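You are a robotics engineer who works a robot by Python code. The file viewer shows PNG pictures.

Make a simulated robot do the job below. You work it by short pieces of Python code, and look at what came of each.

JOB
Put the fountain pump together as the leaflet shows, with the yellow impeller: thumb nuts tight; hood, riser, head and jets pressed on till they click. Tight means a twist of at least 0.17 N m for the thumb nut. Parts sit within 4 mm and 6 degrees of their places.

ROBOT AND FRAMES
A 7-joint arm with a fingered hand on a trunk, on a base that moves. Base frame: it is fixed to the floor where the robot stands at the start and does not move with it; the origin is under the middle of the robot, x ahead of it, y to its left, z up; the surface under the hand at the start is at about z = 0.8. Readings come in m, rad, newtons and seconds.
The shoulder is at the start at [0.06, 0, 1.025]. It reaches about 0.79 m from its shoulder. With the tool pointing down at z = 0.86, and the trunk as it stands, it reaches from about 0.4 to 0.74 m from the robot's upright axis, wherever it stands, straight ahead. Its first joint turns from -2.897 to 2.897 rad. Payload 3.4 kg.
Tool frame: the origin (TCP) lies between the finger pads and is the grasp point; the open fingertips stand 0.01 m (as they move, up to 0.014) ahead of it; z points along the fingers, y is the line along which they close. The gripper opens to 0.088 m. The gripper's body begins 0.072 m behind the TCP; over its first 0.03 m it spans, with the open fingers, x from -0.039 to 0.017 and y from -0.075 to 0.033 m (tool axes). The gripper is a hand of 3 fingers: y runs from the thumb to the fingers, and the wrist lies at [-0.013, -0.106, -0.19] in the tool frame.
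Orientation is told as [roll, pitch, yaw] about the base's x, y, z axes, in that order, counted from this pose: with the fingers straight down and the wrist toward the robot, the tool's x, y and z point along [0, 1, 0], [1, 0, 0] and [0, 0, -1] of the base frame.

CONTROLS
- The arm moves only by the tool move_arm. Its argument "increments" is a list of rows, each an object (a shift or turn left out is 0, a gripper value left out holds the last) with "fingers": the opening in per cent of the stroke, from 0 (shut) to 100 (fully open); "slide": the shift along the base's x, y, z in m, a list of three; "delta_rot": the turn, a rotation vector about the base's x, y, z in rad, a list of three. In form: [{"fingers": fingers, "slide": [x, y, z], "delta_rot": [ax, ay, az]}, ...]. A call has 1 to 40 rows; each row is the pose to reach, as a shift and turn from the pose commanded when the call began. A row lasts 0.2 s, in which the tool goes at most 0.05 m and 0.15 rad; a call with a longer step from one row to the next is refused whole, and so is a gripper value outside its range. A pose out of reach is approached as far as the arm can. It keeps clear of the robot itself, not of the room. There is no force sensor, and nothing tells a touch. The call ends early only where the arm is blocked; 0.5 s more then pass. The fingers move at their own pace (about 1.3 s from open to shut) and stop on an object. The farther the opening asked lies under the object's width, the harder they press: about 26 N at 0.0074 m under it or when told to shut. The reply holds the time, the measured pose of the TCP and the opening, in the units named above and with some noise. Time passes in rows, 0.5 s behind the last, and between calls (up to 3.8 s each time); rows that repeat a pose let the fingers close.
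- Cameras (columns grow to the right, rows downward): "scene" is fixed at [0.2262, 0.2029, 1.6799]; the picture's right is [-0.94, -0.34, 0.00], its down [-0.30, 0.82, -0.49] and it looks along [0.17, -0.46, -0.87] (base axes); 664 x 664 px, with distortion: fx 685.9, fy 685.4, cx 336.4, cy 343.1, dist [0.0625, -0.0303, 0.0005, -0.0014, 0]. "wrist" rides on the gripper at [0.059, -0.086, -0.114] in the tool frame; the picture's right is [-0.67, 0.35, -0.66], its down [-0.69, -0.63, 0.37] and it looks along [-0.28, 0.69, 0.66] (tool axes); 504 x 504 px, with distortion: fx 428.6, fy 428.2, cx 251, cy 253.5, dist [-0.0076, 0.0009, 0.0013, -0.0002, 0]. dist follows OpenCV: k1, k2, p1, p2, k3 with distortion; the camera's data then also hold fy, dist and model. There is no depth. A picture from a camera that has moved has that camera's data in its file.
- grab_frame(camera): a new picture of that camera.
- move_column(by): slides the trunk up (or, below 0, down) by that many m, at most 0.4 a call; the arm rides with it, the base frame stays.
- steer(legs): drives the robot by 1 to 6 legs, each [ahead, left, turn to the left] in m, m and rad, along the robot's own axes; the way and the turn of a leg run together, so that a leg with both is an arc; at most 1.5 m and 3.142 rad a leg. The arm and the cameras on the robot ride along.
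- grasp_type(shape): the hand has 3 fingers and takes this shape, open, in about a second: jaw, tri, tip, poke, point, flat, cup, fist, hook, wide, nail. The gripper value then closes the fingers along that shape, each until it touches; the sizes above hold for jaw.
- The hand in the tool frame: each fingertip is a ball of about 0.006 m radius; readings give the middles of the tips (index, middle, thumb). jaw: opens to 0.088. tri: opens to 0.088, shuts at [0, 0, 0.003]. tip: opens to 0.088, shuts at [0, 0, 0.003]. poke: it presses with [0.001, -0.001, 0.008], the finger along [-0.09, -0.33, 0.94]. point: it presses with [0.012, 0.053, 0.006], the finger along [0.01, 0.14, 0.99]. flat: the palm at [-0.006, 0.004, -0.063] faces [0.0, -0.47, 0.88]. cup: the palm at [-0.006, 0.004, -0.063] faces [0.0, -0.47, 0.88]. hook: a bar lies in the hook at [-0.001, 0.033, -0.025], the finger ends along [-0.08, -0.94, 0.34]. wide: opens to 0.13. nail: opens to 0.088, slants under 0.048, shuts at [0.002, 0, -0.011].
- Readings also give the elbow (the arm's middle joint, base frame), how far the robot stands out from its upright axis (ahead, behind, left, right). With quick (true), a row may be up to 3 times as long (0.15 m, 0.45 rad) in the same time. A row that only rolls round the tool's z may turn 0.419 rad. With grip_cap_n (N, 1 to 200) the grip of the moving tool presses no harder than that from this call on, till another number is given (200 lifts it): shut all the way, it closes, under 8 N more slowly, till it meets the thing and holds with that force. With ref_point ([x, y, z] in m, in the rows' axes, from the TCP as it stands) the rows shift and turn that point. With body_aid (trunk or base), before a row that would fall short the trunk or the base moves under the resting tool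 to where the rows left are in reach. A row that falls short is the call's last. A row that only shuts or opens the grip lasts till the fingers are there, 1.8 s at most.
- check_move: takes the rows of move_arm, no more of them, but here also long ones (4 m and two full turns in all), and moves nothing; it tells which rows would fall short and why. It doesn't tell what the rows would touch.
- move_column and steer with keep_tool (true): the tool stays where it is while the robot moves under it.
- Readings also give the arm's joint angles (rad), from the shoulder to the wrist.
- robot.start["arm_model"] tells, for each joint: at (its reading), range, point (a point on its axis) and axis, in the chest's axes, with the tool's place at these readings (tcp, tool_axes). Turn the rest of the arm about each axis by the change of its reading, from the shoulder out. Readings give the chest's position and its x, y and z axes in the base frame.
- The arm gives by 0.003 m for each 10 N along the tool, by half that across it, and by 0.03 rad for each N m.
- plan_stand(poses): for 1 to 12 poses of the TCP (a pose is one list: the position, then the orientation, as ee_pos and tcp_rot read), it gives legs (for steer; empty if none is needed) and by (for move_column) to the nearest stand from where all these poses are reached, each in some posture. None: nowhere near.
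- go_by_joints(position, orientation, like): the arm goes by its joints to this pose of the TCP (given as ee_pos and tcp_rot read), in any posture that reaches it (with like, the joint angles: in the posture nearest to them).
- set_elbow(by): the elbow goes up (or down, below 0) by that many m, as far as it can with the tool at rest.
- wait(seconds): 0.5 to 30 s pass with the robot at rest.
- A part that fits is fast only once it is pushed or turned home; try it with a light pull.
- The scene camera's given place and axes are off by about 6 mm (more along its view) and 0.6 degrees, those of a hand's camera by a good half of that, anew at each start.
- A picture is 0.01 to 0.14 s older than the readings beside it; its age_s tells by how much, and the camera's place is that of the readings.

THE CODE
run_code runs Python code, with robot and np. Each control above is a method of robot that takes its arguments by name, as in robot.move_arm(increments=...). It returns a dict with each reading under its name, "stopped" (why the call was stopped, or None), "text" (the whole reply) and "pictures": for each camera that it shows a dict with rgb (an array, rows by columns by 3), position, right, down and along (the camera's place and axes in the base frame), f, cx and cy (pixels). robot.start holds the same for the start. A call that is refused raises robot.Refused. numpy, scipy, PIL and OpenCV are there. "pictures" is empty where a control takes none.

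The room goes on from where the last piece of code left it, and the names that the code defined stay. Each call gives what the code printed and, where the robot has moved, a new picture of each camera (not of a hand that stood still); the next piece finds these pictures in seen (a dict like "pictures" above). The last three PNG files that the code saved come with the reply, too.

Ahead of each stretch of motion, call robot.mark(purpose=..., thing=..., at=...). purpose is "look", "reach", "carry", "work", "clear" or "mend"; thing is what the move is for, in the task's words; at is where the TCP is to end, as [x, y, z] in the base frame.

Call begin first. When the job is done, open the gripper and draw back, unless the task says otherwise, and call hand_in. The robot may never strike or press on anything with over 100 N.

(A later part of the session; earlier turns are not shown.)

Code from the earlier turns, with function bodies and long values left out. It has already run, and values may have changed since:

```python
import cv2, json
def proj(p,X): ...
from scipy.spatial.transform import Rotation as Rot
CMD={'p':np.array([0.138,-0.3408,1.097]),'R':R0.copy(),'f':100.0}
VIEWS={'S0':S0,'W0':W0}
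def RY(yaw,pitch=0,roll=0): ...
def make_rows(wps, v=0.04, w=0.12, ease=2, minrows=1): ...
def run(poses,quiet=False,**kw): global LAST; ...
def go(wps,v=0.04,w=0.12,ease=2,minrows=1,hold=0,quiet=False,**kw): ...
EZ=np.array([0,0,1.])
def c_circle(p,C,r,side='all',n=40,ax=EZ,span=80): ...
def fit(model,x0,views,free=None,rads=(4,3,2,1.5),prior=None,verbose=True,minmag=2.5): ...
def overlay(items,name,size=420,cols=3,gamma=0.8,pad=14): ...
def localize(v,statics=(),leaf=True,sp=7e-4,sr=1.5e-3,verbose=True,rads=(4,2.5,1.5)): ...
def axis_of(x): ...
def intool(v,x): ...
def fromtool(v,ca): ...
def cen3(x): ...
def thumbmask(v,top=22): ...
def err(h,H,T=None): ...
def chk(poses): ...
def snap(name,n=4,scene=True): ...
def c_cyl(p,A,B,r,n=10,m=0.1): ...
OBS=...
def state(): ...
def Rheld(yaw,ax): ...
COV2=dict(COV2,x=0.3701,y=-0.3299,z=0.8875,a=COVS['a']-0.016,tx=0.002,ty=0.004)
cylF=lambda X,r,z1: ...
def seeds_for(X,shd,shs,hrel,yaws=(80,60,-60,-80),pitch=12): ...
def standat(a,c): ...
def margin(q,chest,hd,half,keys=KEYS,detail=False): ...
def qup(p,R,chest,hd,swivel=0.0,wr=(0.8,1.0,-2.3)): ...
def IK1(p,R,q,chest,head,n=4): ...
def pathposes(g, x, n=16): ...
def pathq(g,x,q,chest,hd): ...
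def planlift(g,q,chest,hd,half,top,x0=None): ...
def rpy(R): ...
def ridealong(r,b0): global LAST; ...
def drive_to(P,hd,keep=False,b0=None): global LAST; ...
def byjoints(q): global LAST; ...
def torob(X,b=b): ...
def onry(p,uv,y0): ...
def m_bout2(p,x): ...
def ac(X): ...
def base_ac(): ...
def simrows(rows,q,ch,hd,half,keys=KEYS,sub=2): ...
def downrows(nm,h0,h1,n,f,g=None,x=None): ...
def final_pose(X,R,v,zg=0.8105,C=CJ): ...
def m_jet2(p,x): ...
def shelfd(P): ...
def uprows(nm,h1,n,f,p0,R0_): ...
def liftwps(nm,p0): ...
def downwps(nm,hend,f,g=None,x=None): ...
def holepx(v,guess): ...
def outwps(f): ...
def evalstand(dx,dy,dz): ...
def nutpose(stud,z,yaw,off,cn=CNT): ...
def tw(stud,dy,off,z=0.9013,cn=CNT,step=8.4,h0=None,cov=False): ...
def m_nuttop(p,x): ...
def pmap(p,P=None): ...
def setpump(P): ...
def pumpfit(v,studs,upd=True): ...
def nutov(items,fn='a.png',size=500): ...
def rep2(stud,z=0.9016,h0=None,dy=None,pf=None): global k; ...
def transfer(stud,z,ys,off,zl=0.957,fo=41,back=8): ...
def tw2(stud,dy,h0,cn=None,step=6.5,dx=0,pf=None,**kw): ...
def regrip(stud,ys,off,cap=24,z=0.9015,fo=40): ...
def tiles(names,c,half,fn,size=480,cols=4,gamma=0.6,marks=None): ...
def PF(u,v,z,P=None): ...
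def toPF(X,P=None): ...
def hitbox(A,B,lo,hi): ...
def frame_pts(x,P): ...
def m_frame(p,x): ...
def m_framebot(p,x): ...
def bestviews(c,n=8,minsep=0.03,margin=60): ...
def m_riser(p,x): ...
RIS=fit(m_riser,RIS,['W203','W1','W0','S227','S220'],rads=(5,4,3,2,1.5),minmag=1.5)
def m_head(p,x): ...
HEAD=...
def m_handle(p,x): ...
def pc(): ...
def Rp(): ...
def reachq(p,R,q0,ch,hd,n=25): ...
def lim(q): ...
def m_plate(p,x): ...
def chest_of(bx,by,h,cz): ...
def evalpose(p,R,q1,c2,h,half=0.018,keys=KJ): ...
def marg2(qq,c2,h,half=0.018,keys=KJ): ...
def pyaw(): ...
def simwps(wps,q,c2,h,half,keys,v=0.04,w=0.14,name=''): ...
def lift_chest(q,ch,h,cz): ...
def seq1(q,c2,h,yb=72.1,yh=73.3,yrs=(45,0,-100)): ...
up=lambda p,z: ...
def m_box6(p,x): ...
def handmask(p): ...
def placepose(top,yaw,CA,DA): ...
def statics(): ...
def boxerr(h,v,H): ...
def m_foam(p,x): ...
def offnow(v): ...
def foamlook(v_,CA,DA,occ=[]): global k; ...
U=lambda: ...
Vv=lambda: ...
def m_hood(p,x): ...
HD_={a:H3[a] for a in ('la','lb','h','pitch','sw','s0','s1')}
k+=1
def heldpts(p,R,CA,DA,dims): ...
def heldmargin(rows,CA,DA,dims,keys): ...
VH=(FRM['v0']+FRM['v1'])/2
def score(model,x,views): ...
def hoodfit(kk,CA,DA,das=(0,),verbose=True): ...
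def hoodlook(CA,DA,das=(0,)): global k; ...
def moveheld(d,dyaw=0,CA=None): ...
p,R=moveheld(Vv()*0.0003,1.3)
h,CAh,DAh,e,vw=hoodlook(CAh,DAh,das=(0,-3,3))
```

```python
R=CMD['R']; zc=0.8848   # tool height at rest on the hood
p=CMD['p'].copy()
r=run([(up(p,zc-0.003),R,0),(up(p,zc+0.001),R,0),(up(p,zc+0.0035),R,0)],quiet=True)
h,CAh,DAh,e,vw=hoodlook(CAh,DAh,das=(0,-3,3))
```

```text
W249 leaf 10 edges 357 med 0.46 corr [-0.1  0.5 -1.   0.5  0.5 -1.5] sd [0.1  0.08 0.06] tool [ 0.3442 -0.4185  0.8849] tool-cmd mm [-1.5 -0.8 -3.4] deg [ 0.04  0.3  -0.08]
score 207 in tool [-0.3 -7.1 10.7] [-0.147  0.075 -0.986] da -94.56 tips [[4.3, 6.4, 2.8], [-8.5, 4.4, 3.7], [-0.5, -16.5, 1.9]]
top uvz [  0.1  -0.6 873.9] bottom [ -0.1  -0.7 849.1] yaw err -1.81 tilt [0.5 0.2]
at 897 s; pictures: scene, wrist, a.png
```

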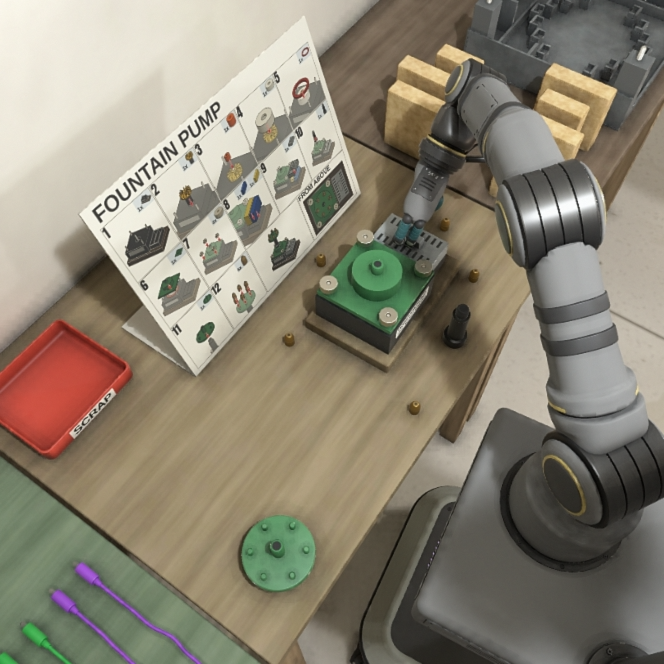

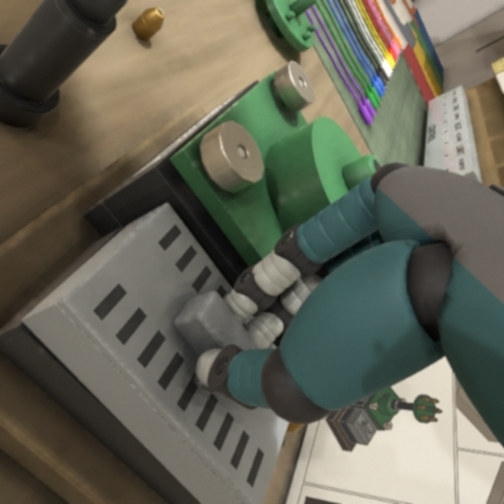

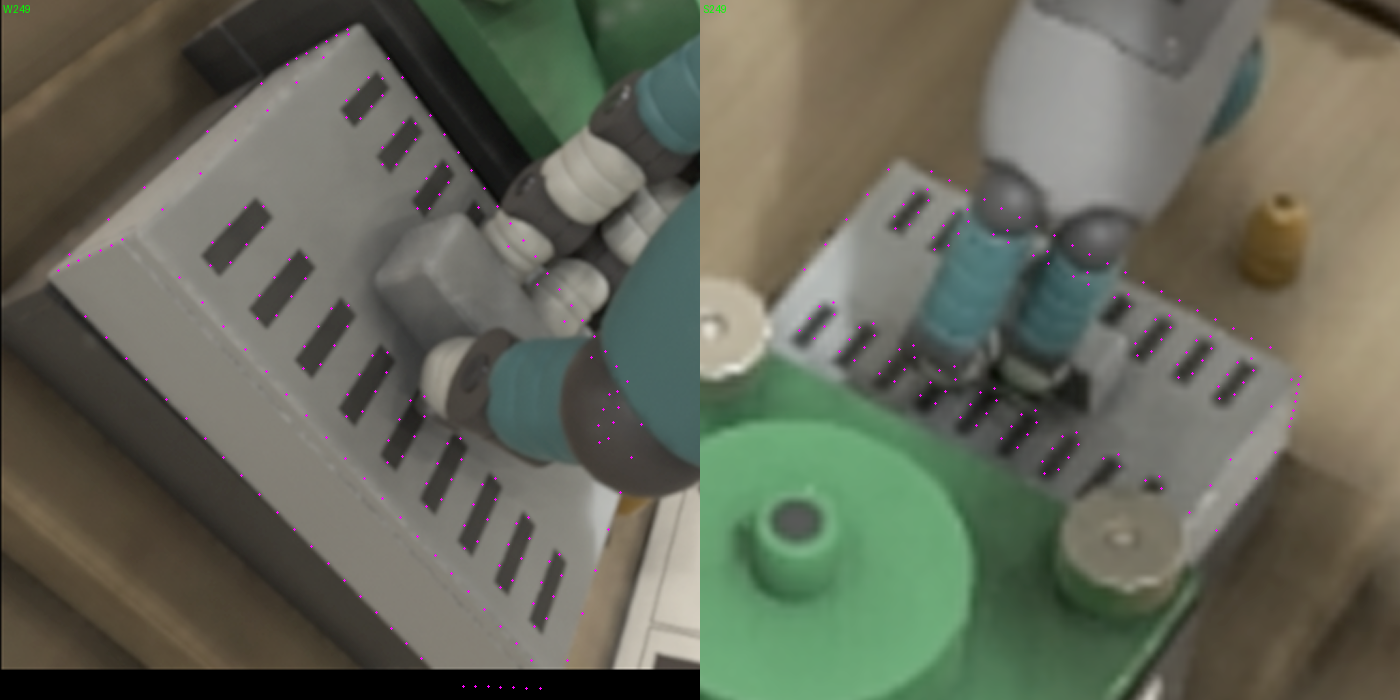

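```python
p=CMD['p'].copy(); R=CMD['R']
Rr=RY(38); Rc=np.array([RIS['x'],RIS['y'],0.850]); pR=Rc-Rr@np.array([-0.0015,-0.001,0]); off=np.array([-0.001,0.001,0.001])
robot.mark(purpose='clear',thing='hood',at=[float(a) for a in up(p,0.93)])
r=run([(up(p,0.886),R,32),(up(p,0.887),R,32)],quiet=True)
wps=[(up(p,0.915)-Vv()*0.002,R,36),(np.array([0.305,-0.40,0.945]),RY(60),44),(up(pR-off,0.925)+np.array([0.004,-0.006,0]),RY(41),46),(up(pR-off,0.895),Rr,46),(pR-off,Rr,44)]
q,ch,hd=state(); simwps(wps,q,ch,hd,0.026,('leaf','pump','hoodon','riser'),v=0.03)
robot.mark(purpose='reach',thing='riser',at=[float(a) for a in pR])
r=go(wps,v=0.03,w=0.12,ease=2); print(r['fingertips'])
HS=dict(HD_,vis={},atpump=True,**{a:h[a] for a in ('x','y','z','a','tx','ty')})
kk=str(k); k+=1; snap(kk); localize('W'+kk,statics()+[(m_riser,RIS)],sp=7e-4,sr=1.5e-3)
print(intool('W'+kk,RIS)[0])
HS=fit(m_hood,HS,['S'+kk],free=['x','y','a'],rads=(3,2,1.5)); boxerr(HS,VH,0.0248)
overlay([('W'+kk,m_riser,RIS),('S'+kk,m_riser,RIS),('S'+kk,m_hood,HS)],'a.png',size=600)
```

```text
11 {'arm': (80, 'riser', 11), 'body': (11, 'riser', 11), 'fing': (4, 'pump', 1)} lim 0.26 q6 1.12 step 0.18 [ 0.54  0.23 -0.56  2.24  0.83  1.12 -2.42]
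t 900.6 ee [0.2401, -0.326, 0.8499] rot [ 0.2 -0.2 37.8] w 0.0393 cmd [ 0.2399 -0.3287  0.849 ] stopped None q [0.581, 0.22, -0.524, 2.248, 0.827, 1.114, -2.416]
[[0.0055, 0.0258, 0.0037], [-0.0087, 0.0251, 0.0023], [-0.0011, -0.0273, 0.0027]]
W250 leaf 18 edges 139 med 0.42 corr [ 1.1 -0.4 -0.1  0.6  0.5 -2.2] sd [0.09 0.13 0.11] tool [ 0.2398 -0.3272  0.85  ] tool-cmd mm [-0.1  1.5  1. ] deg [ 0.21  0.1  -0.24]
[-0.0012 -0.002  -0.0338]
{'x': (0.3451, 0.0001), 'y': (-0.4238, 0.0001), 'a': (-0.2557, 0.0022)} n 146 med 0.08
top uvz [ -0.    0.7 873.9] bottom [ -0.2   0.5 849.1] yaw err -2.12 tilt [0.5 0.2]
at 901 s; pictures: scene, wrist, a.png
```

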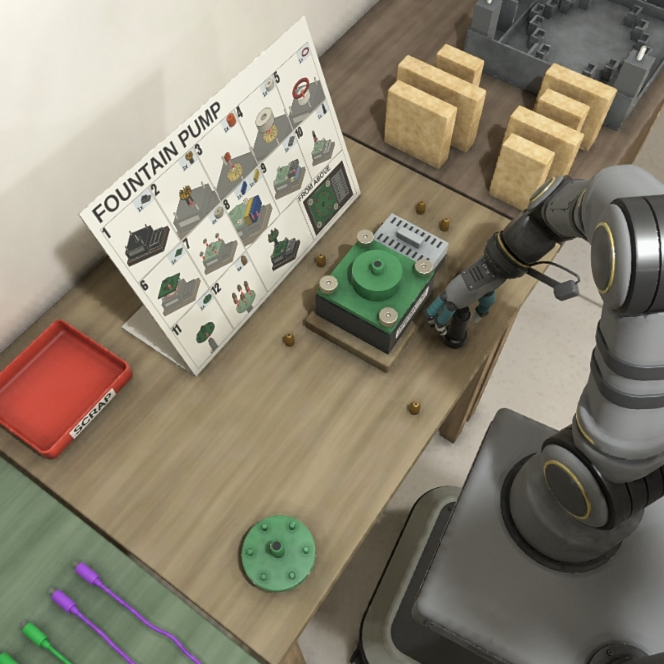

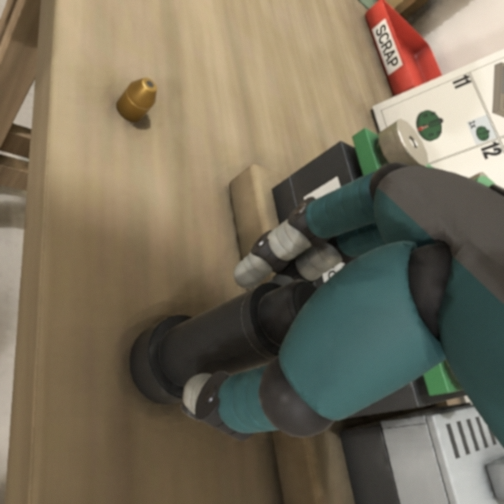

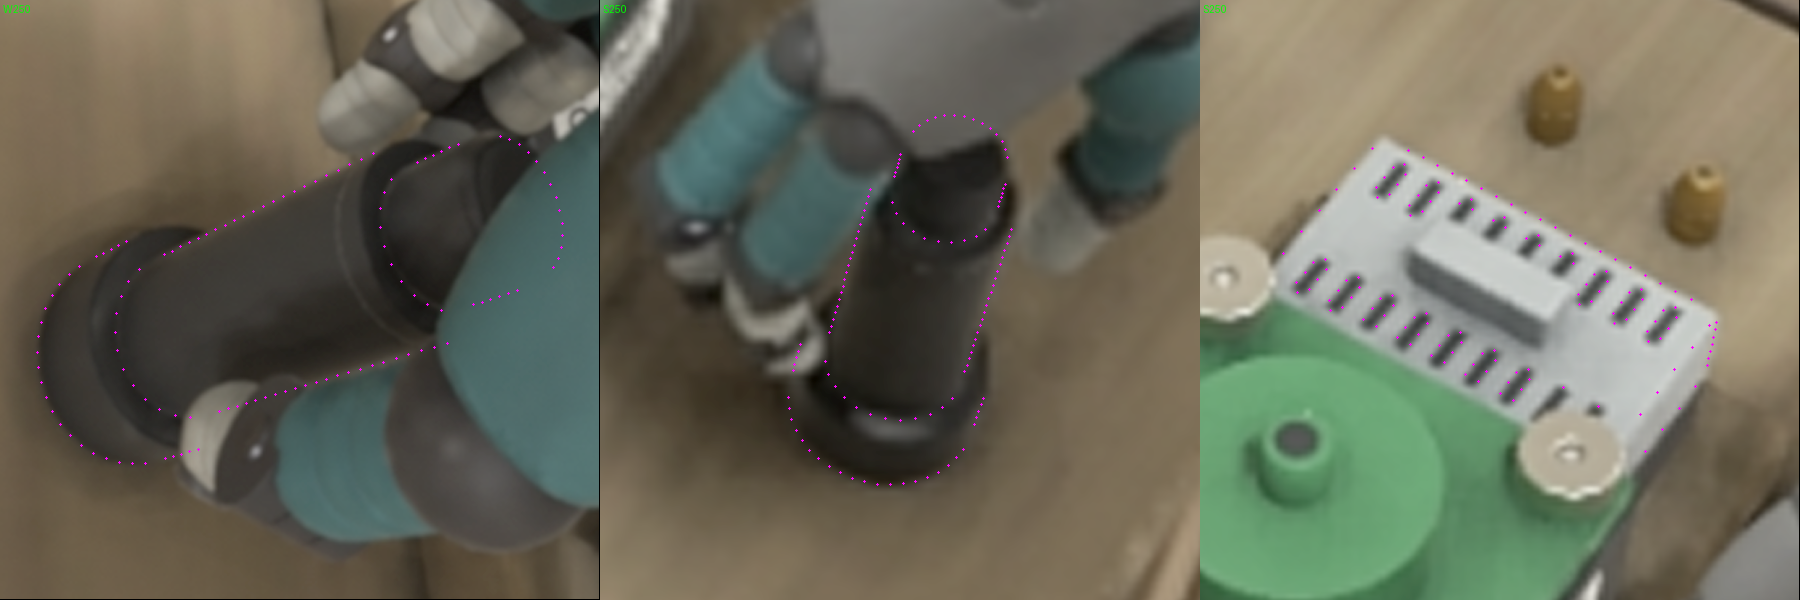

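```python
R=CMD['R']; pg=CMD['p']+R@np.array([0,-0.0012,0])
r=run([(pg,R,32),(pg,R,0),(pg,R,0)],grip_cap_n=12); print(r['fingertips'])
robot.mark(purpose='carry',thing='riser',at=[float(a) for a in PF(0,0,0.964)])
r=go([(up(pg,0.885)+np.array([0.002,0,0]),RY(35))],v=0.02,ease=1); print(r['fingertips'])
RD_={a:RIS[a] for a in ('rs','hs','rt','H','hb','rb')}
def riserlook(CA,st=None,rads=(4,3,2,1.5),loc=True,kk=None):
    global k
    if kk is None: kk=str(k); k+=1; snap(kk)
    v='W'+kk; thumbmask(v,22); p=VIEWS[v]; M0=p['mask'].copy()
    x=dict(RD_,**fromtool(v,CA)); hull=cv2.convexHull(np.clip(proj(p,np.array([cen3(x)-axis_of(x)*hh+0.02*np.array([np.cos(t),np.sin(t),0]) for hh in (0,0.085) for t in np.linspace(0,6.28,12)])),-2000,2000).astype(np.int32)); cv2.fillConvexPoly(p['mask'],hull,1)
    localize(v,statics()+[(m_hoodS,HS)],sp=5e-4,sr=1e-3); p['mask']=M0
    x=dict(RD_,**fromtool(v,CA)); pr={'z':(x['z'],0.0005),'tx':(x['tx'],0.03),'ty':(x['ty'],0.03)}
    h=fit(m_riser,x,[v,'S'+kk],free=['x','y','z','tx','ty'],rads=rads,prior=pr,minmag=1.5); CA=intool(v,h); print('in tool',np.round(1000*CA[0],1),np.round(CA[1],3),'tips',np.round(1000*np.array(p['rd']['fingertips']),1).tolist())
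    overlay([(v,m_riser,h),('S'+kk,m_riser,h)],'a.png',size=700,gamma=0.6,pad=25); return h,CA,v
def m_hoodS(p,x): return m_hood(p,dict(x,nobox=True,vis={}))
CAr=(np.array([-0.0012,-0.001,-0.0338]),np.array([0,0,-1.]))
h,CAr,vw=riserlook(CAr,rads=(7,5,3,2,1.5))
```

```text
t 902.4 ee [0.2384, -0.3286, 0.8493] rot [ 0.1 -0.1 37.8] w 0.0165 cmd [ 0.239  -0.3294  0.849 ] stopped None q [0.585, 0.225, -0.525, 2.244, 0.826, 1.117, -2.421]
[[0.005, 0.0126, 0.0037], [-0.0093, 0.0134, 0.0024], [0.0002, -0.0175, 0.0021]]
t 903.4 ee [0.24, -0.3277, 0.885] rot [ 0.  -0.1 35. ] w 0.0167 cmd [ 0.241  -0.3294  0.885 ] stopped None q [0.562, 0.096, -0.539, 2.239, 0.752, 1.145, -2.264]
[[0.005, 0.0128, 0.004], [-0.0093, 0.0134, 0.0024], [0.0002, -0.0175, 0.0021]]
W251 leaf 32 edges 233 med 0.46 corr [ 0.4 -0.6  0.5  1.3  0.4 -0.6] sd [0.13 0.13 0.09] tool [ 0.241  -0.3283  0.8849] tool-cmd mm [ 0.1  1.2 -0.1] deg [-0.    0.02 -0.01]
{'x': (0.2404, 0.0001), 'y': (-0.3297, 0.0), 'z': (0.9209, 0.0001), 'tx': (-0.0122, 0.0015), 'ty': (0.0329, 0.0009)} n 167 med 0.38
in tool [ -0.8  -1.4 -36. ] [ 0.034  0.009 -0.999] tips [[5.0, 12.8, 4.0], [-9.3, 13.4, 2.4], [0.2, -17.5, 2.1]]
at 903 s; pictures: scene, wrist, a.png
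```

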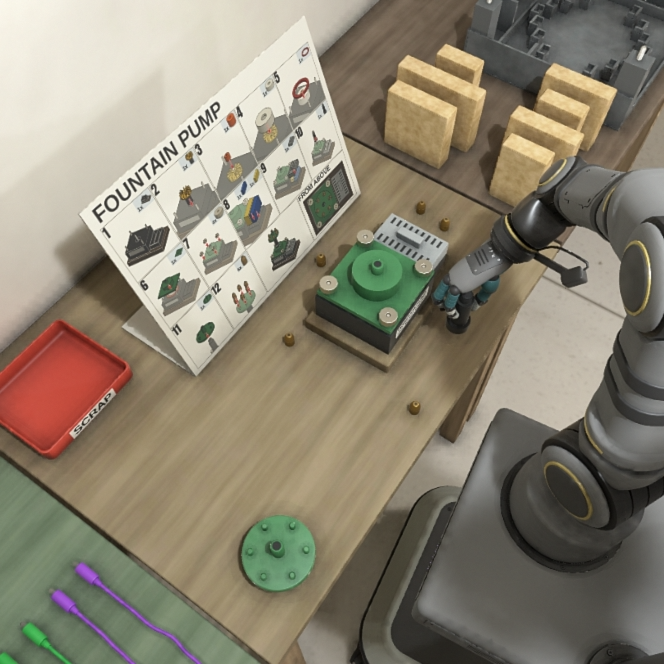

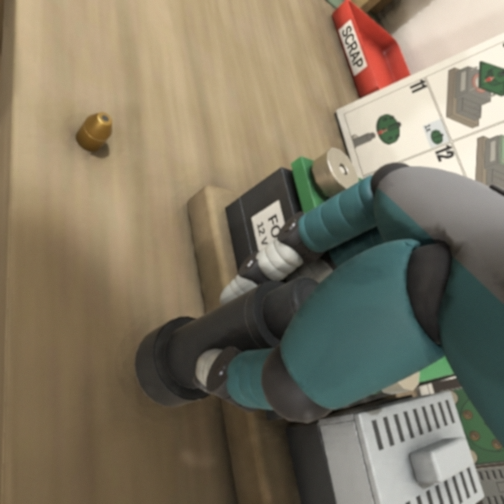

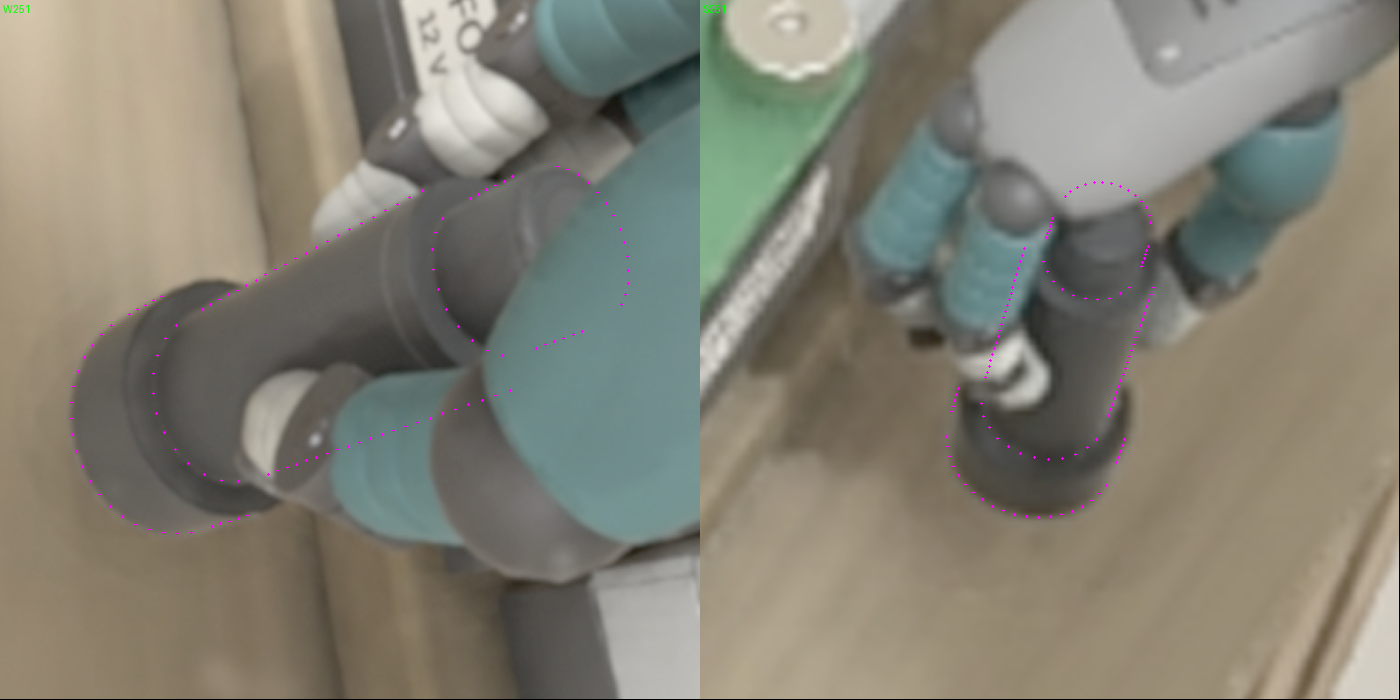

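```python
def m_nip(p,x):
    c=cen3(x); return [c_circle(p,c,x['rb'],n=24),c_cyl(p,c-EZ*0.003,c-EZ*x['h'],x['r'],n=6,m=0.15),c_circle(p,c-EZ*x['h'],x['r'],'near',n=14,span=70)]
NIP=dict(x=COV2['x'],y=COV2['y'],z=0.9283,rb=0.0053,r=0.009,h=0.014)
NIP=fit(m_nip,NIP,['W227','W231','W232','W245','W247','S238','S230'],rads=(4,3,2,1.5),minmag=1.5); print(toPF(cen3(NIP)))
overlay([(v,m_nip,NIP) for v in ['W227','W231','W245','S238']],'b.png',size=400,cols=4)
def placecyl(top,yaw,CA):
    R=Rheld(yaw,CA[1]); return np.array(top)-R@CA[0],R
CAr=(CAr[0]+np.array([0,0,0.0012]),CAr[1])
pt,Rt_=placecyl(cen3(NIP)+EZ*(0.006+0.0833),2,CAr); off=np.array([-0.001,0.001,0.0005]); p=CMD['p']
wps=[(up(p,0.95)+np.array([0.008,0,0]),RY(26)),(np.array([0.31,-0.33,0.998]),RY(12)),(pt-off+EZ*0.012,Rt_),(pt-off,Rt_)]
q,ch,hd=state(); simwps(wps,q,ch,hd,0.016,('leaf','pump','hoodon'),v=0.03)
rows=make_rows(wps,v=0.03,w=0.12,ease=2); print([int(1000*(OBS['pump'](np.array([a+b@np.array([0,0,0.049])+0.0167*np.array([np.cos(t),np.sin(t),0]) for t in np.linspace(0,6.28,16)]))).min()) for a,b,c in rows])
r=run(rows)
h,CAr,vw=riserlook(CAr,rads=(5,3,2,1.5)); e=err(h,0.0833,cen3(NIP))
```

```text
{'x': (0.3659, 0.0), 'y': (-0.3292, 0.0), 'z': (0.9283, 0.0), 'rb': (0.0054, 0.0), 'r': (0.009, 0.0), 'h': (0.0142, 0.0)} n 296 med 0.23
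[-0.0002  0.0006  0.9283]
 9 {'arm': (134, 'pump', 1), 'body': (64, 'pump', 1), 'fing': (36, 'pump', 1)} lim 0.33 q6 0.84 step 0.16 [ 0.43 -0.06 -0.29  2.05  0.68  0.84 -1.24]
[43, 42, 38, 37, 38, 36, 22, 18, 14, 5]
t 905.9 ee [0.3668, -0.3246, 0.9832] rot [ 2.1 -0.5  2.2] w 0.0175 cmd [ 0.3685 -0.3281  0.9824] stopped None q [0.424, -0.065, -0.293, 2.053, 0.677, 0.843, -1.243]
W252 leaf 90 edges 207 med 0.4 corr [ 1.2  0.1  0.5 -0.3  1.1  0.5] sd [0.12 0.14 0.07] tool [ 0.3679 -0.3271  0.9833] tool-cmd mm [-0.6  1.   0.9] deg [0.08 0.12 0.3 ]
{'x': (0.3671, 0.0001), 'y': (-0.3307, 0.0001), 'z': (1.0186, 0.0001), 'tx': (0.0109, 0.0016), 'ty': (-0.0203, 0.0012)} n 182 med 0.35
in tool [ -2.3  -0.6 -35.4] [ 0.015  0.017 -1.   ] tips [[5.0, 12.8, 4.0], [-9.3, 13.4, 2.4], [0.2, -17.5, 2.1]]
top err mm [ 1.24 -1.53] z 1.0186 | bottom err mm [0.33 0.16] z 0.9353 tilt deg [ 0.6 -1.2]
at 906 s; pictures: scene, wrist, b.png, a.png
```

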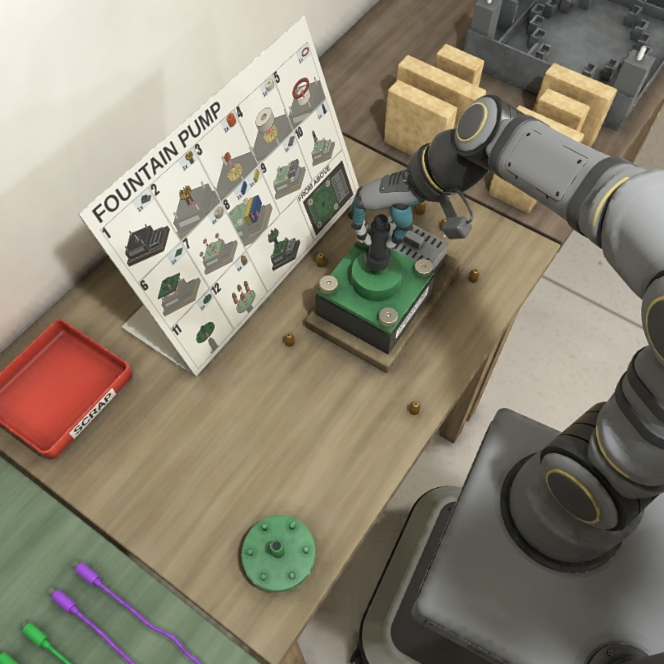

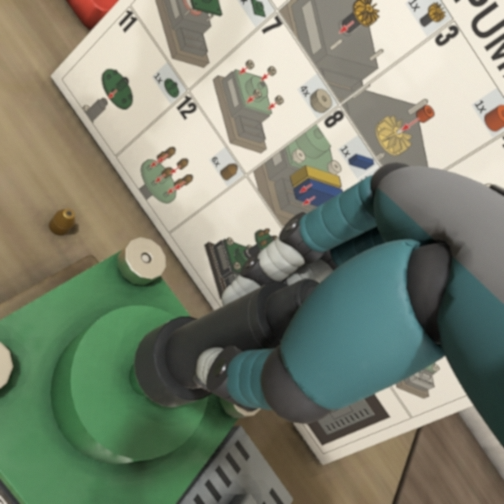

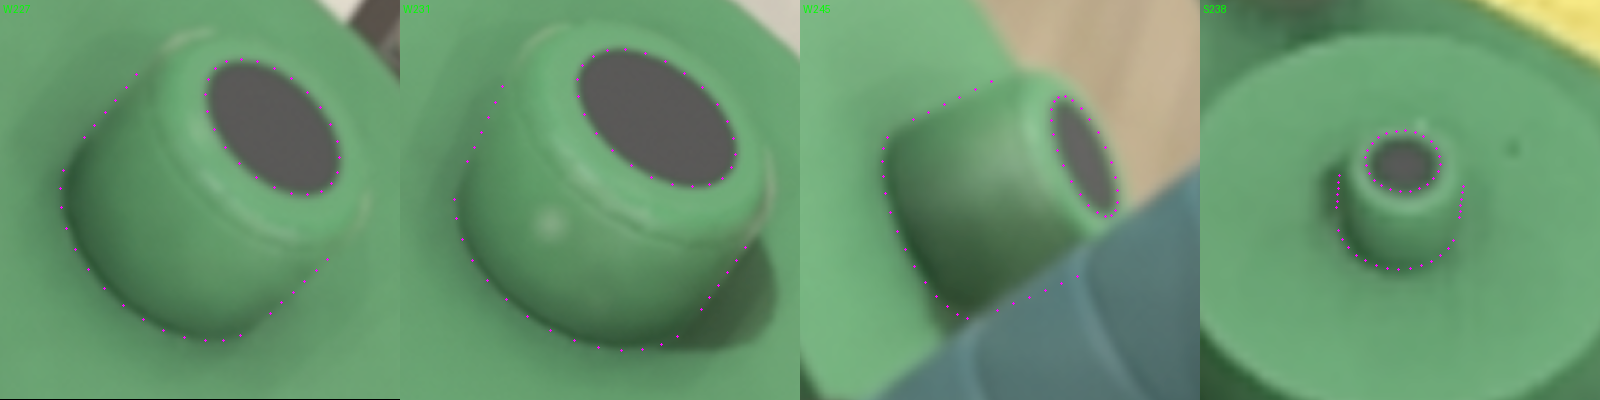

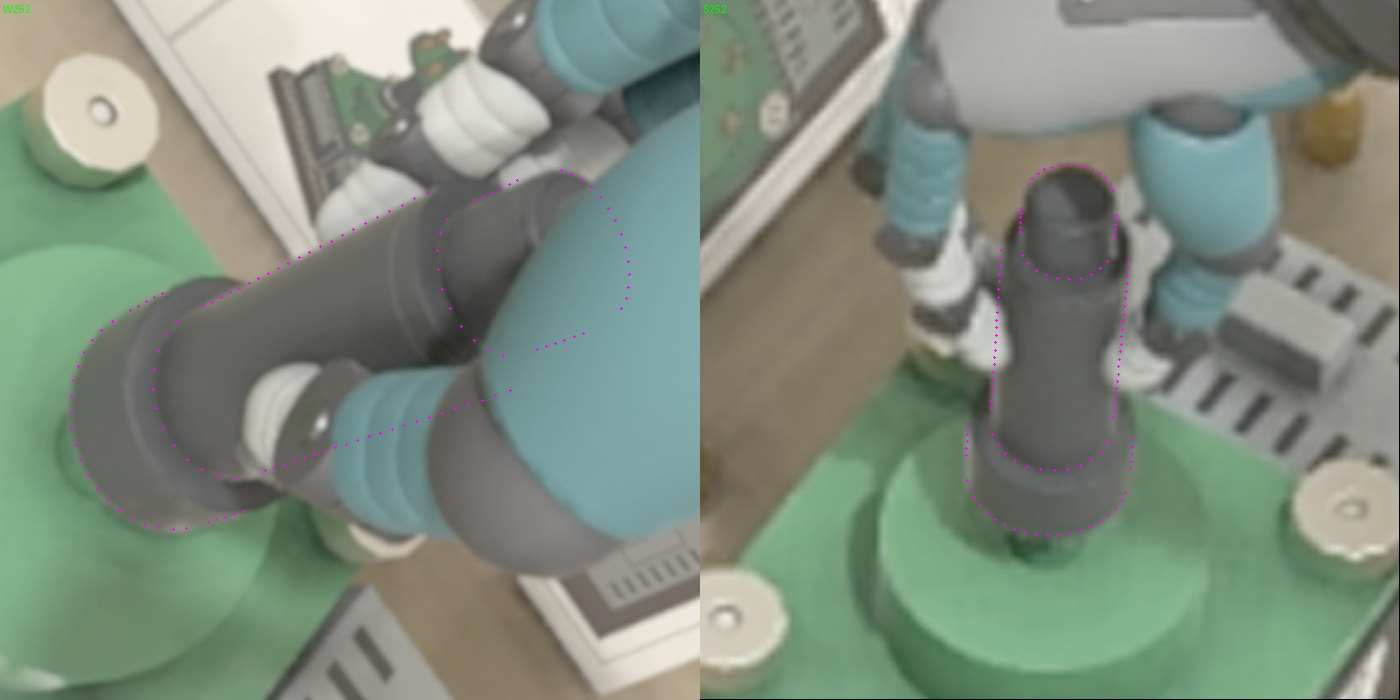

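```python
def levelheld(h,CA,H,frac=1.0,d=(0,0,0),dyaw=0):
    # turn the tool about the held part's lower end so that its axis stands upright
    a=axis_of(h); w=np.cross(a,EZ)*frac; Q=Rot.from_rotvec(w+EZ*np.radians(dyaw)).as_matrix(); bt=CA[0]-CA[1]*H; b=CMD['p']+CMD['R']@bt; R=Q@CMD['R']; return b+np.array(d)-R@bt,R
p,R=levelheld(h,CAr,0.0833,0.8,d=(-0.0002,-0.0001,0))
r=run([(p-EZ*z_,R,0) for z_ in (0.0015,0.004,0.007,0.010,0.013,0.016)],quiet=True)
h,CAr,vw=riserlook(CAr); e=err(h,0.0833,cen3(NIP))
```

```text
W253 leaf 90 edges 211 med 0.43 corr [ 0.6  1.1 -0.1 -0.1  2.2  1.8] sd [0.11 0.12 0.07] tool [ 0.3671 -0.3274  0.9663] tool-cmd mm [-0.8  0.1 -0. ] deg [-0.01  0.26  0.23]
{'x': (0.3659, 0.0001), 'y': (-0.3303, 0.0001), 'z': (1.0015, 0.0001), 'tx': (0.0047, 0.0016), 'ty': (-0.0058, 0.0011)} n 176 med 0.32
in tool [ -2.3  -0.9 -35.2] [ 0.012  0.017 -1.   ] tips [[5.0, 12.8, 4.0], [-10.3, 12.8, 3.1], [0.2, -17.5, 2.1]]
top err mm [ 0.02 -1.16] z 1.0015 | bottom err mm [-0.37 -0.68] z 0.9182 tilt deg [ 0.3 -0.3]
at 907 s; pictures: scene, wrist, a.png
```

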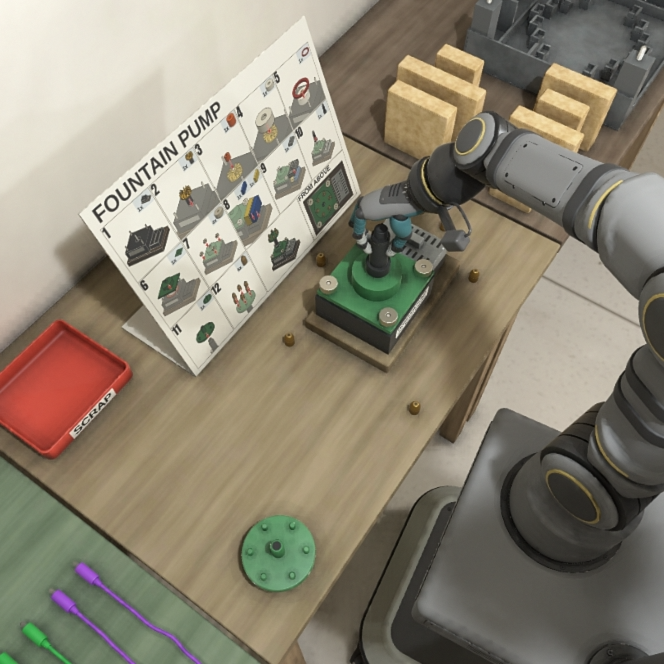

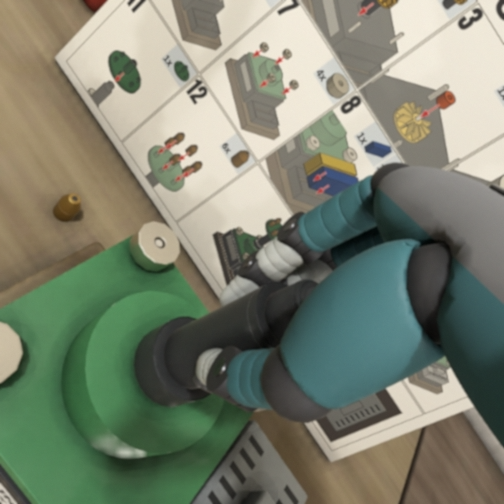

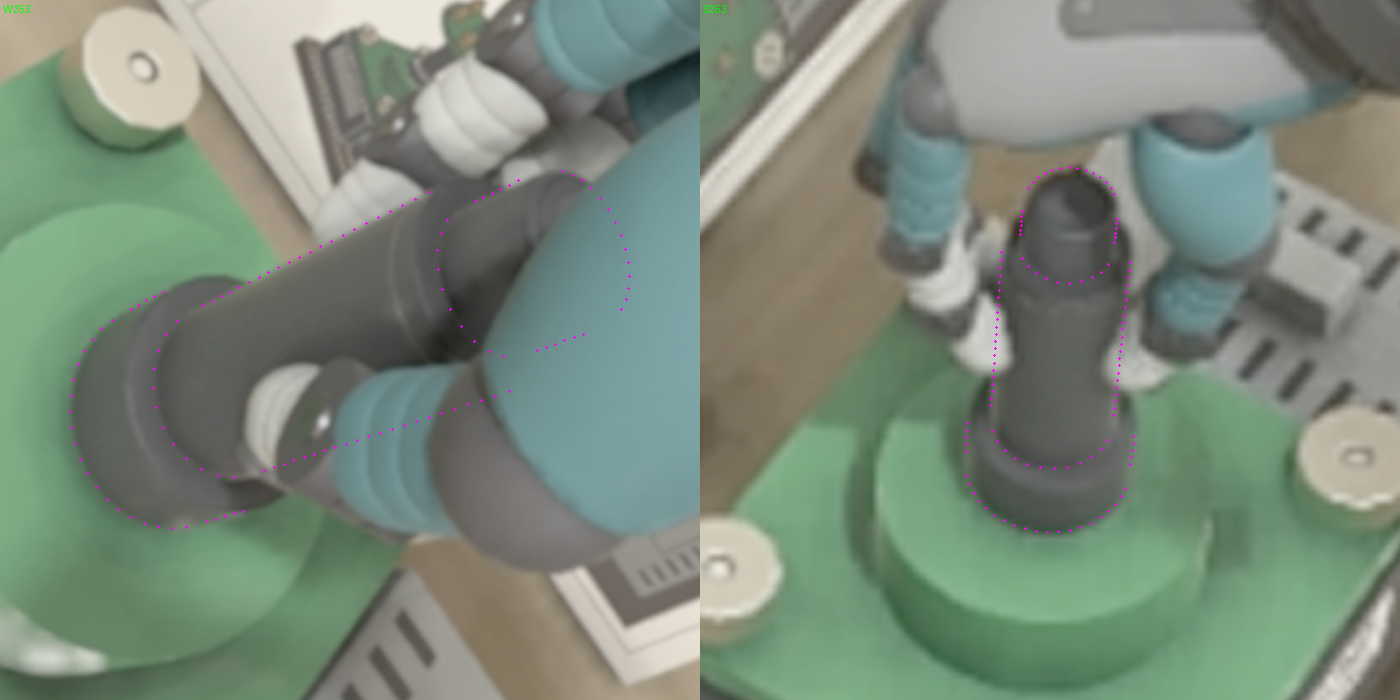

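```python
robot.mark(purpose='work',thing='riser',at=[float(a) for a in CMD['p']-EZ*0.004])
p=CMD['p']+np.array([0.0002,0.0007,0]); R=CMD['R']
r=run([(p-EZ*z_,R,0) for z_ in (0.002,0.004,0.006,0.008,0.010)],quiet=True,grip_cap_n=16)
h,CAr,vw=riserlook(CAr); e=err(h,0.0833,cen3(NIP))
```

```text
W254 leaf 90 edges 205 med 0.43 corr [-0.   0.   0.7 -0.5  2.2 -0. ] sd [0.11 0.12 0.07] tool [ 0.3672 -0.3262  0.9612] tool-cmd mm [-0.9  0.5  4.8] deg [-0.08  0.01  0.27]
{'x': (0.3663, 0.0002), 'y': (-0.3295, 0.0001), 'z': (0.9974, 0.0001), 'tx': (0.0056, 0.0016), 'ty': (-0.0024, 0.0011)} n 183 med 0.3
in tool [ -2.6  -0.4 -36.3] [ 0.013  0.022 -1.   ] tips [[4.9, 11.4, 3.2], [-9.1, 13.5, 3.6], [0.3, -15.8, 1.8]]
top err mm [ 0.35 -0.32] z 0.9974 | bottom err mm [-0.12 -0.12] z 0.9142 tilt deg [ 0.3 -0.1]
at 909 s; pictures: scene, wrist, a.png
```

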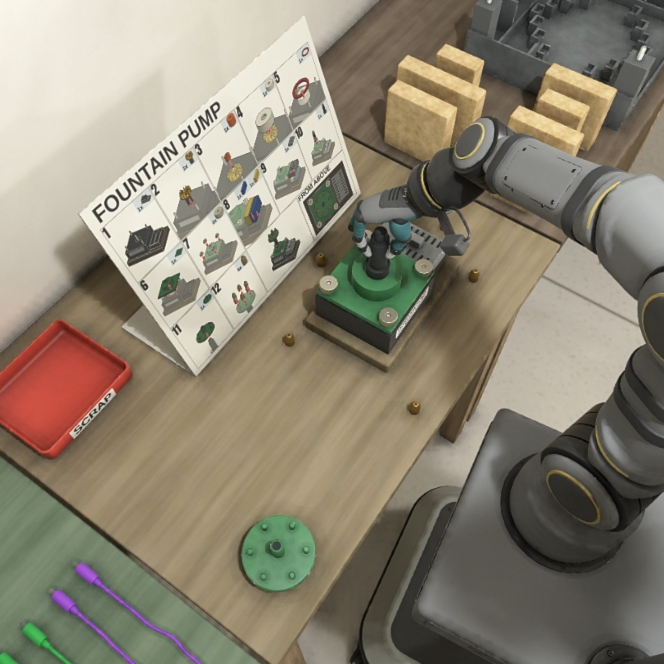

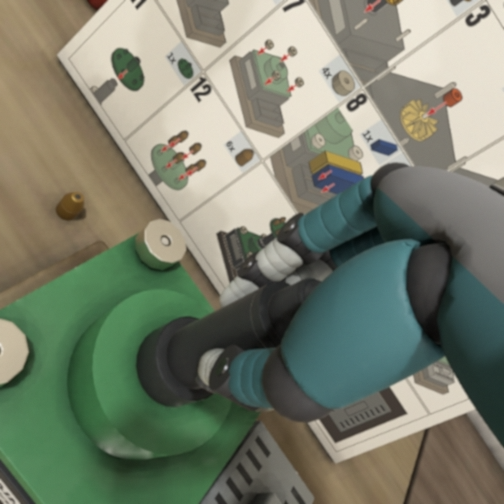

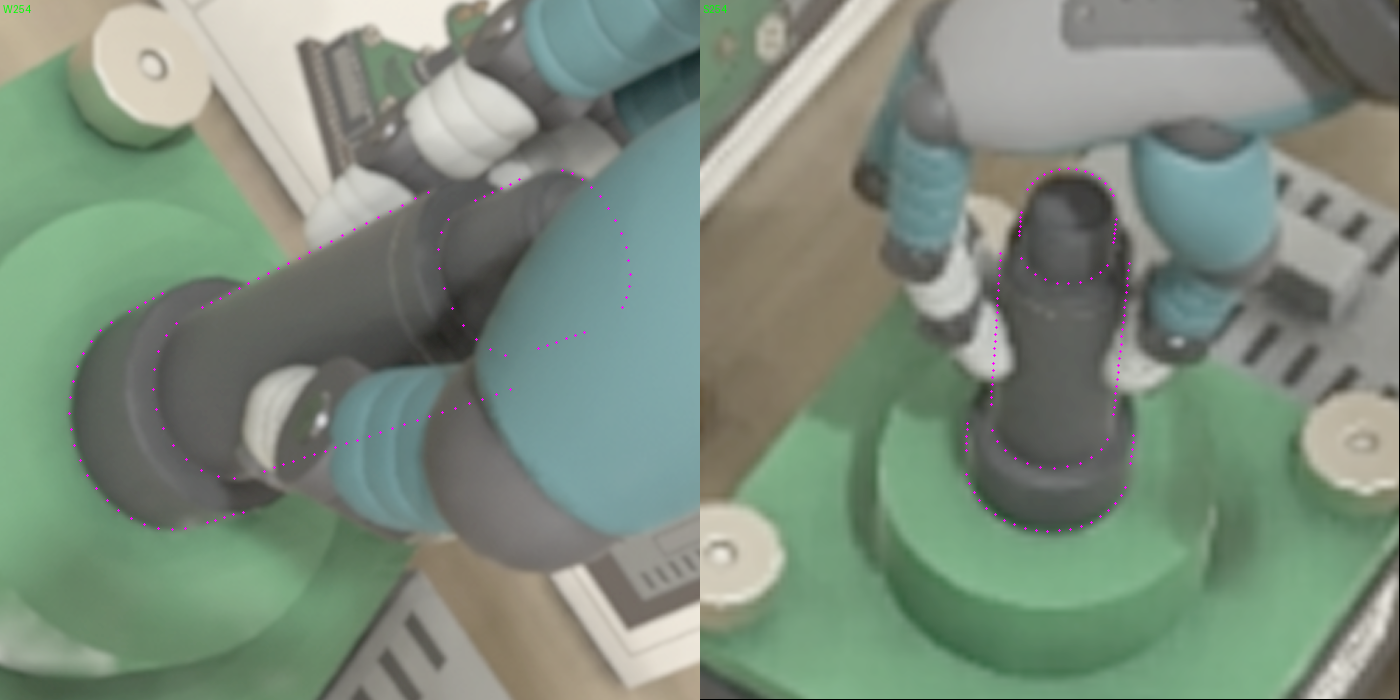

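```python
R=CMD['R']; zc=0.9618; p=CMD['p'].copy()
r=run([(up(p,zc-0.002),R,0),(up(p,zc+0.0015),R,0),(up(p,zc+0.0035),R,0)],quiet=True)
h,CAr,vw=riserlook(CAr); e=err(h,0.0833,cen3(NIP))
```

```text
W255 leaf 90 edges 210 med 0.43 corr [-0.2 -0.2  0.4 -0.3  1.6 -0.1] sd [0.11 0.12 0.07] tool [ 0.3671 -0.3265  0.9628] tool-cmd mm [-1.   0.3 -2.5] deg [0.04 0.29 0.33]
{'x': (0.3664, 0.0002), 'y': (-0.3295, 0.0001), 'z': (0.9974, 0.0001), 'tx': (0.0062, 0.0016), 'ty': (-0.0027, 0.0011)} n 181 med 0.33
in tool [ -2.4  -0.4 -34.6] [ 0.015  0.018 -1.   ] tips [[4.9, 11.4, 3.2], [-9.1, 13.5, 3.6], [0.3, -15.8, 1.8]]
top err mm [ 0.45 -0.37] z 0.9974 | bottom err mm [-0.07 -0.14] z 0.9141 tilt deg [ 0.4 -0.2]
at 910 s; pictures: scene, wrist, a.png
```

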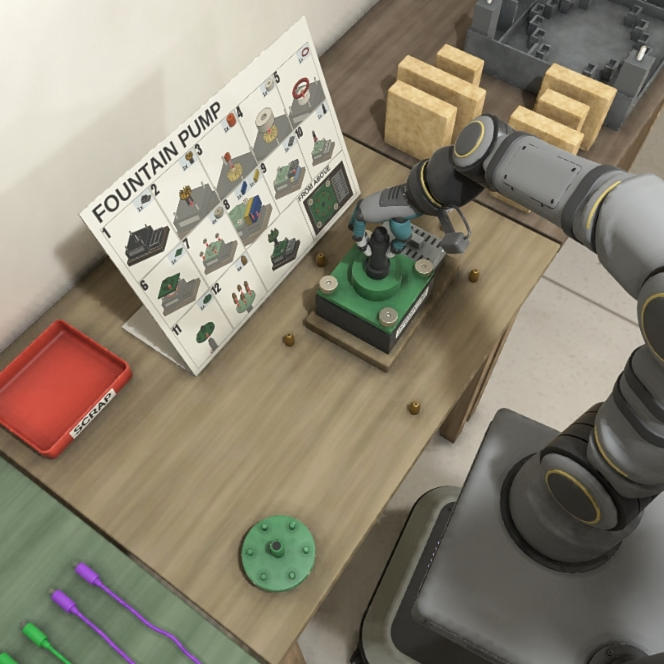

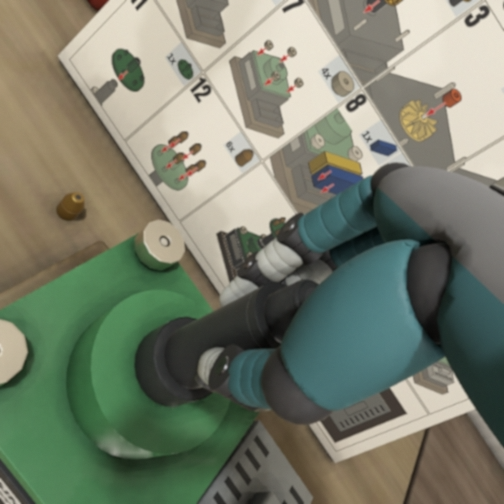

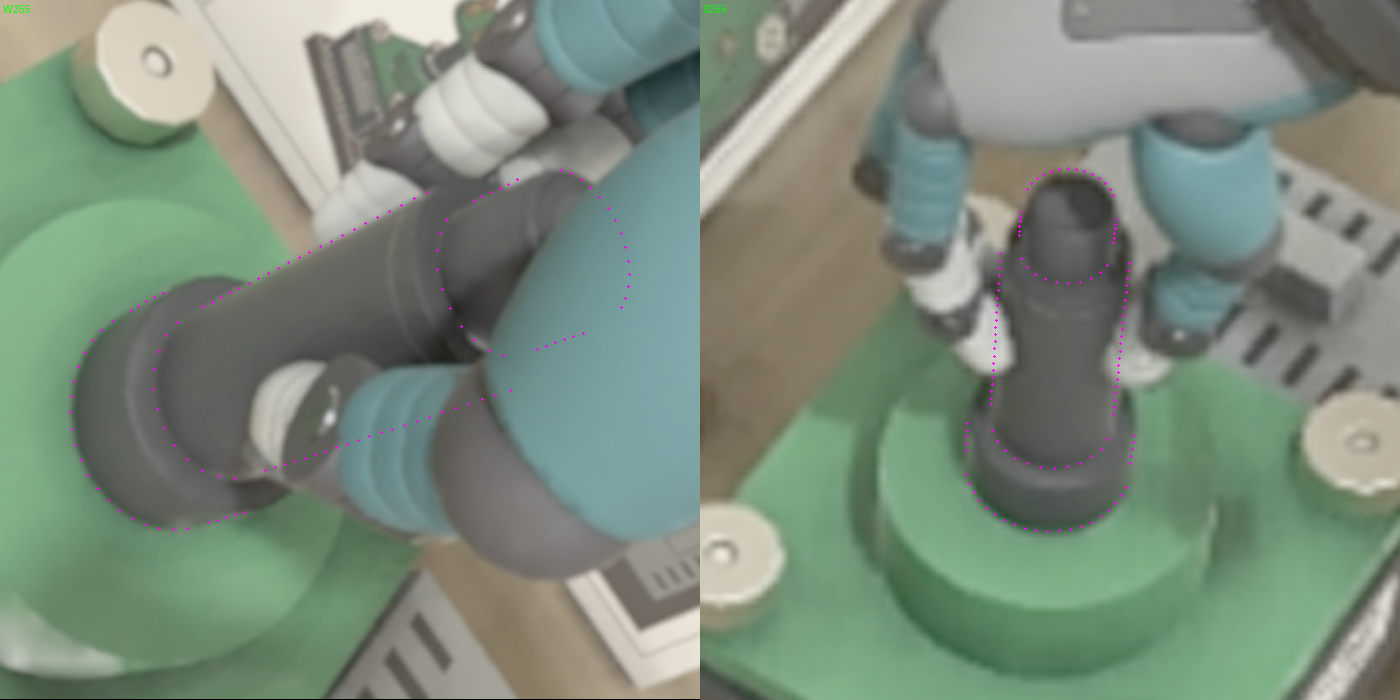

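```python
RS_=dict(RD_,**{a:h[a] for a in ('x','y','z','tx','ty')})
p=CMD['p'].copy(); R=CMD['R']
yHe=68; RHe=RY(yHe); Hc=np.array([HEAD['x'],HEAD['y'],0.841]); pHe=Hc-RHe@np.array([-0.0015,-0.001,0]); off=np.array([-0.002,0.0005,0.0005])
wps=[(up(p,0.995)+np.array([0,0.002,0]),RY(3),44),(np.array([0.37,-0.27,1.02]),RY(18),40),(np.array([0.37,-0.12,0.97]),RY(45),34),(up(pHe-off,0.895)+np.array([0,-0.012,0]),RY(yHe-2),31),(up(pHe-off,0.868),RHe,31),(pHe-off,RHe,31)]
q,ch,hd=state(); q1=simwps(wps,q,ch,hd,0.026,('leaf','pump','riseron'),v=0.04)
yPl=yHe-(np.degrees(HEAD['a'])-(pyaw()+90-60))-60; print(yPl)
q2=simwps([(up(pHe,0.88),RY(yHe-1)),(np.array([0.37,-0.1,1.01]),RY(48)),(np.array([0.368,-0.24,1.065]),RY(22)),(PF(0,0,1.06),RY(yPl)),(PF(0,0,1.025),)],q1,ch,hd,0.014,('leaf','pump'))
rows=make_rows(wps,v=0.04,w=0.14,ease=2); chk([(a,b) for a,b,c in rows])
```

```text
14 {'arm': (95, 'riseron', 1), 'body': (30, 'riseron', 1), 'fing': (1, 'riseron', 1)} lim 0.22 q6 0.55 step 0.16 [-0.13  0.15  0.21  2.35  1.14  0.55 -1.95]
3.1537297534661946
 15 {'arm': (206, 'pump', 15), 'body': (142, 'pump', 15), 'fing': (87, 'pump', 15)} lim 0.22 q6 0.58 step 0.21 [ 0.39 -0.12 -0.31  1.96  0.57  0.93 -1.14]
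    every row is in reach
at 910 s; pictures: scene, wrist
```

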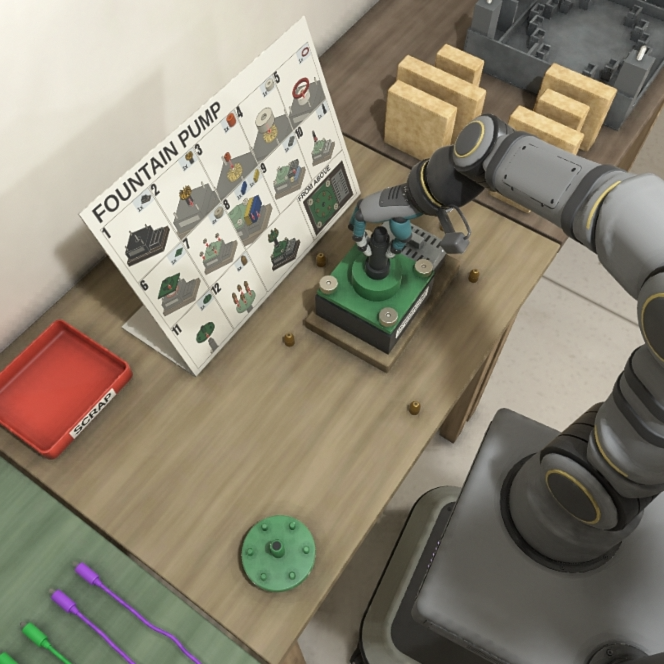

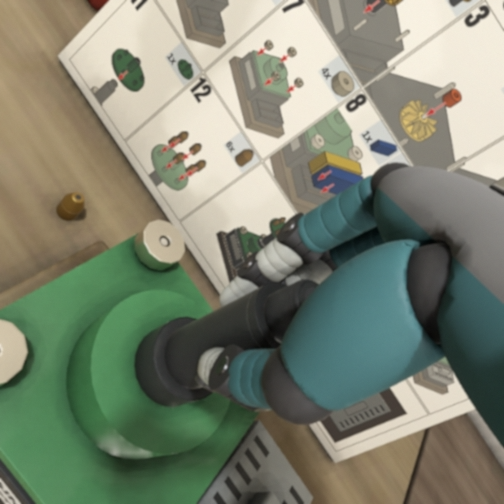

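```python
robot.mark(purpose='clear',thing='riser',at=[0.37,-0.27,1.02])
r=run([(up(p,0.963),R,46),(up(p,0.964),R,46)],quiet=True)
robot.mark(purpose='reach',thing='head',at=[float(a) for a in pHe])
wps[-1]=(pHe-off+EZ*0.005,RHe,31)
r=go(wps,v=0.04,w=0.14,ease=3); print(r['fingertips'])
kk=str(k); k+=1; snap(kk); localize('W'+kk,statics(),sp=7e-4,sr=1.5e-3)
print(intool('W'+kk,HEAD)[0])
RS_=fit(m_riser,RS_,['S'+kk],free=['x','y'],rads=(3,2,1.5)); print(cen3(RS_)-cen3(NIP))
overlay([('W'+kk,m_head,HEAD),('S'+kk,m_head,HEAD),('S'+kk,m_riser,RS_)],'a.png',size=600)
```

```text
t 914.3 ee [0.3572, 0.0504, 0.846] rot [ 0.1  0.2 67.8] w 0.0261 cmd [0.3596 0.0501 0.8455] stopped None q [-0.154, 0.129, 0.183, 2.347, 1.112, 0.557, -1.908]
[[0.0044, 0.0204, 0.0038], [-0.009, 0.0206, 0.0034], [-0.0005, -0.0199, 0.0033]]
W256 leaf 0 edges 122 med 0.73 corr [-0.6  0.5  1.2 -0.2 -0.5  0.1] sd [0.23 0.22 0.17] tool [0.3578 0.0497 0.8444] tool-cmd mm [-1.8 -0.4 -1.1] deg [-0.21  0.12 -0.22]
[-0.001  -0.0003 -0.0119]
{'x': (0.3658, 0.0001), 'y': (-0.329, 0.0001)} n 108 med 0.17
[-0.0001  0.0002  0.069 ]
at 914 s; pictures: scene, wrist, a.png
```

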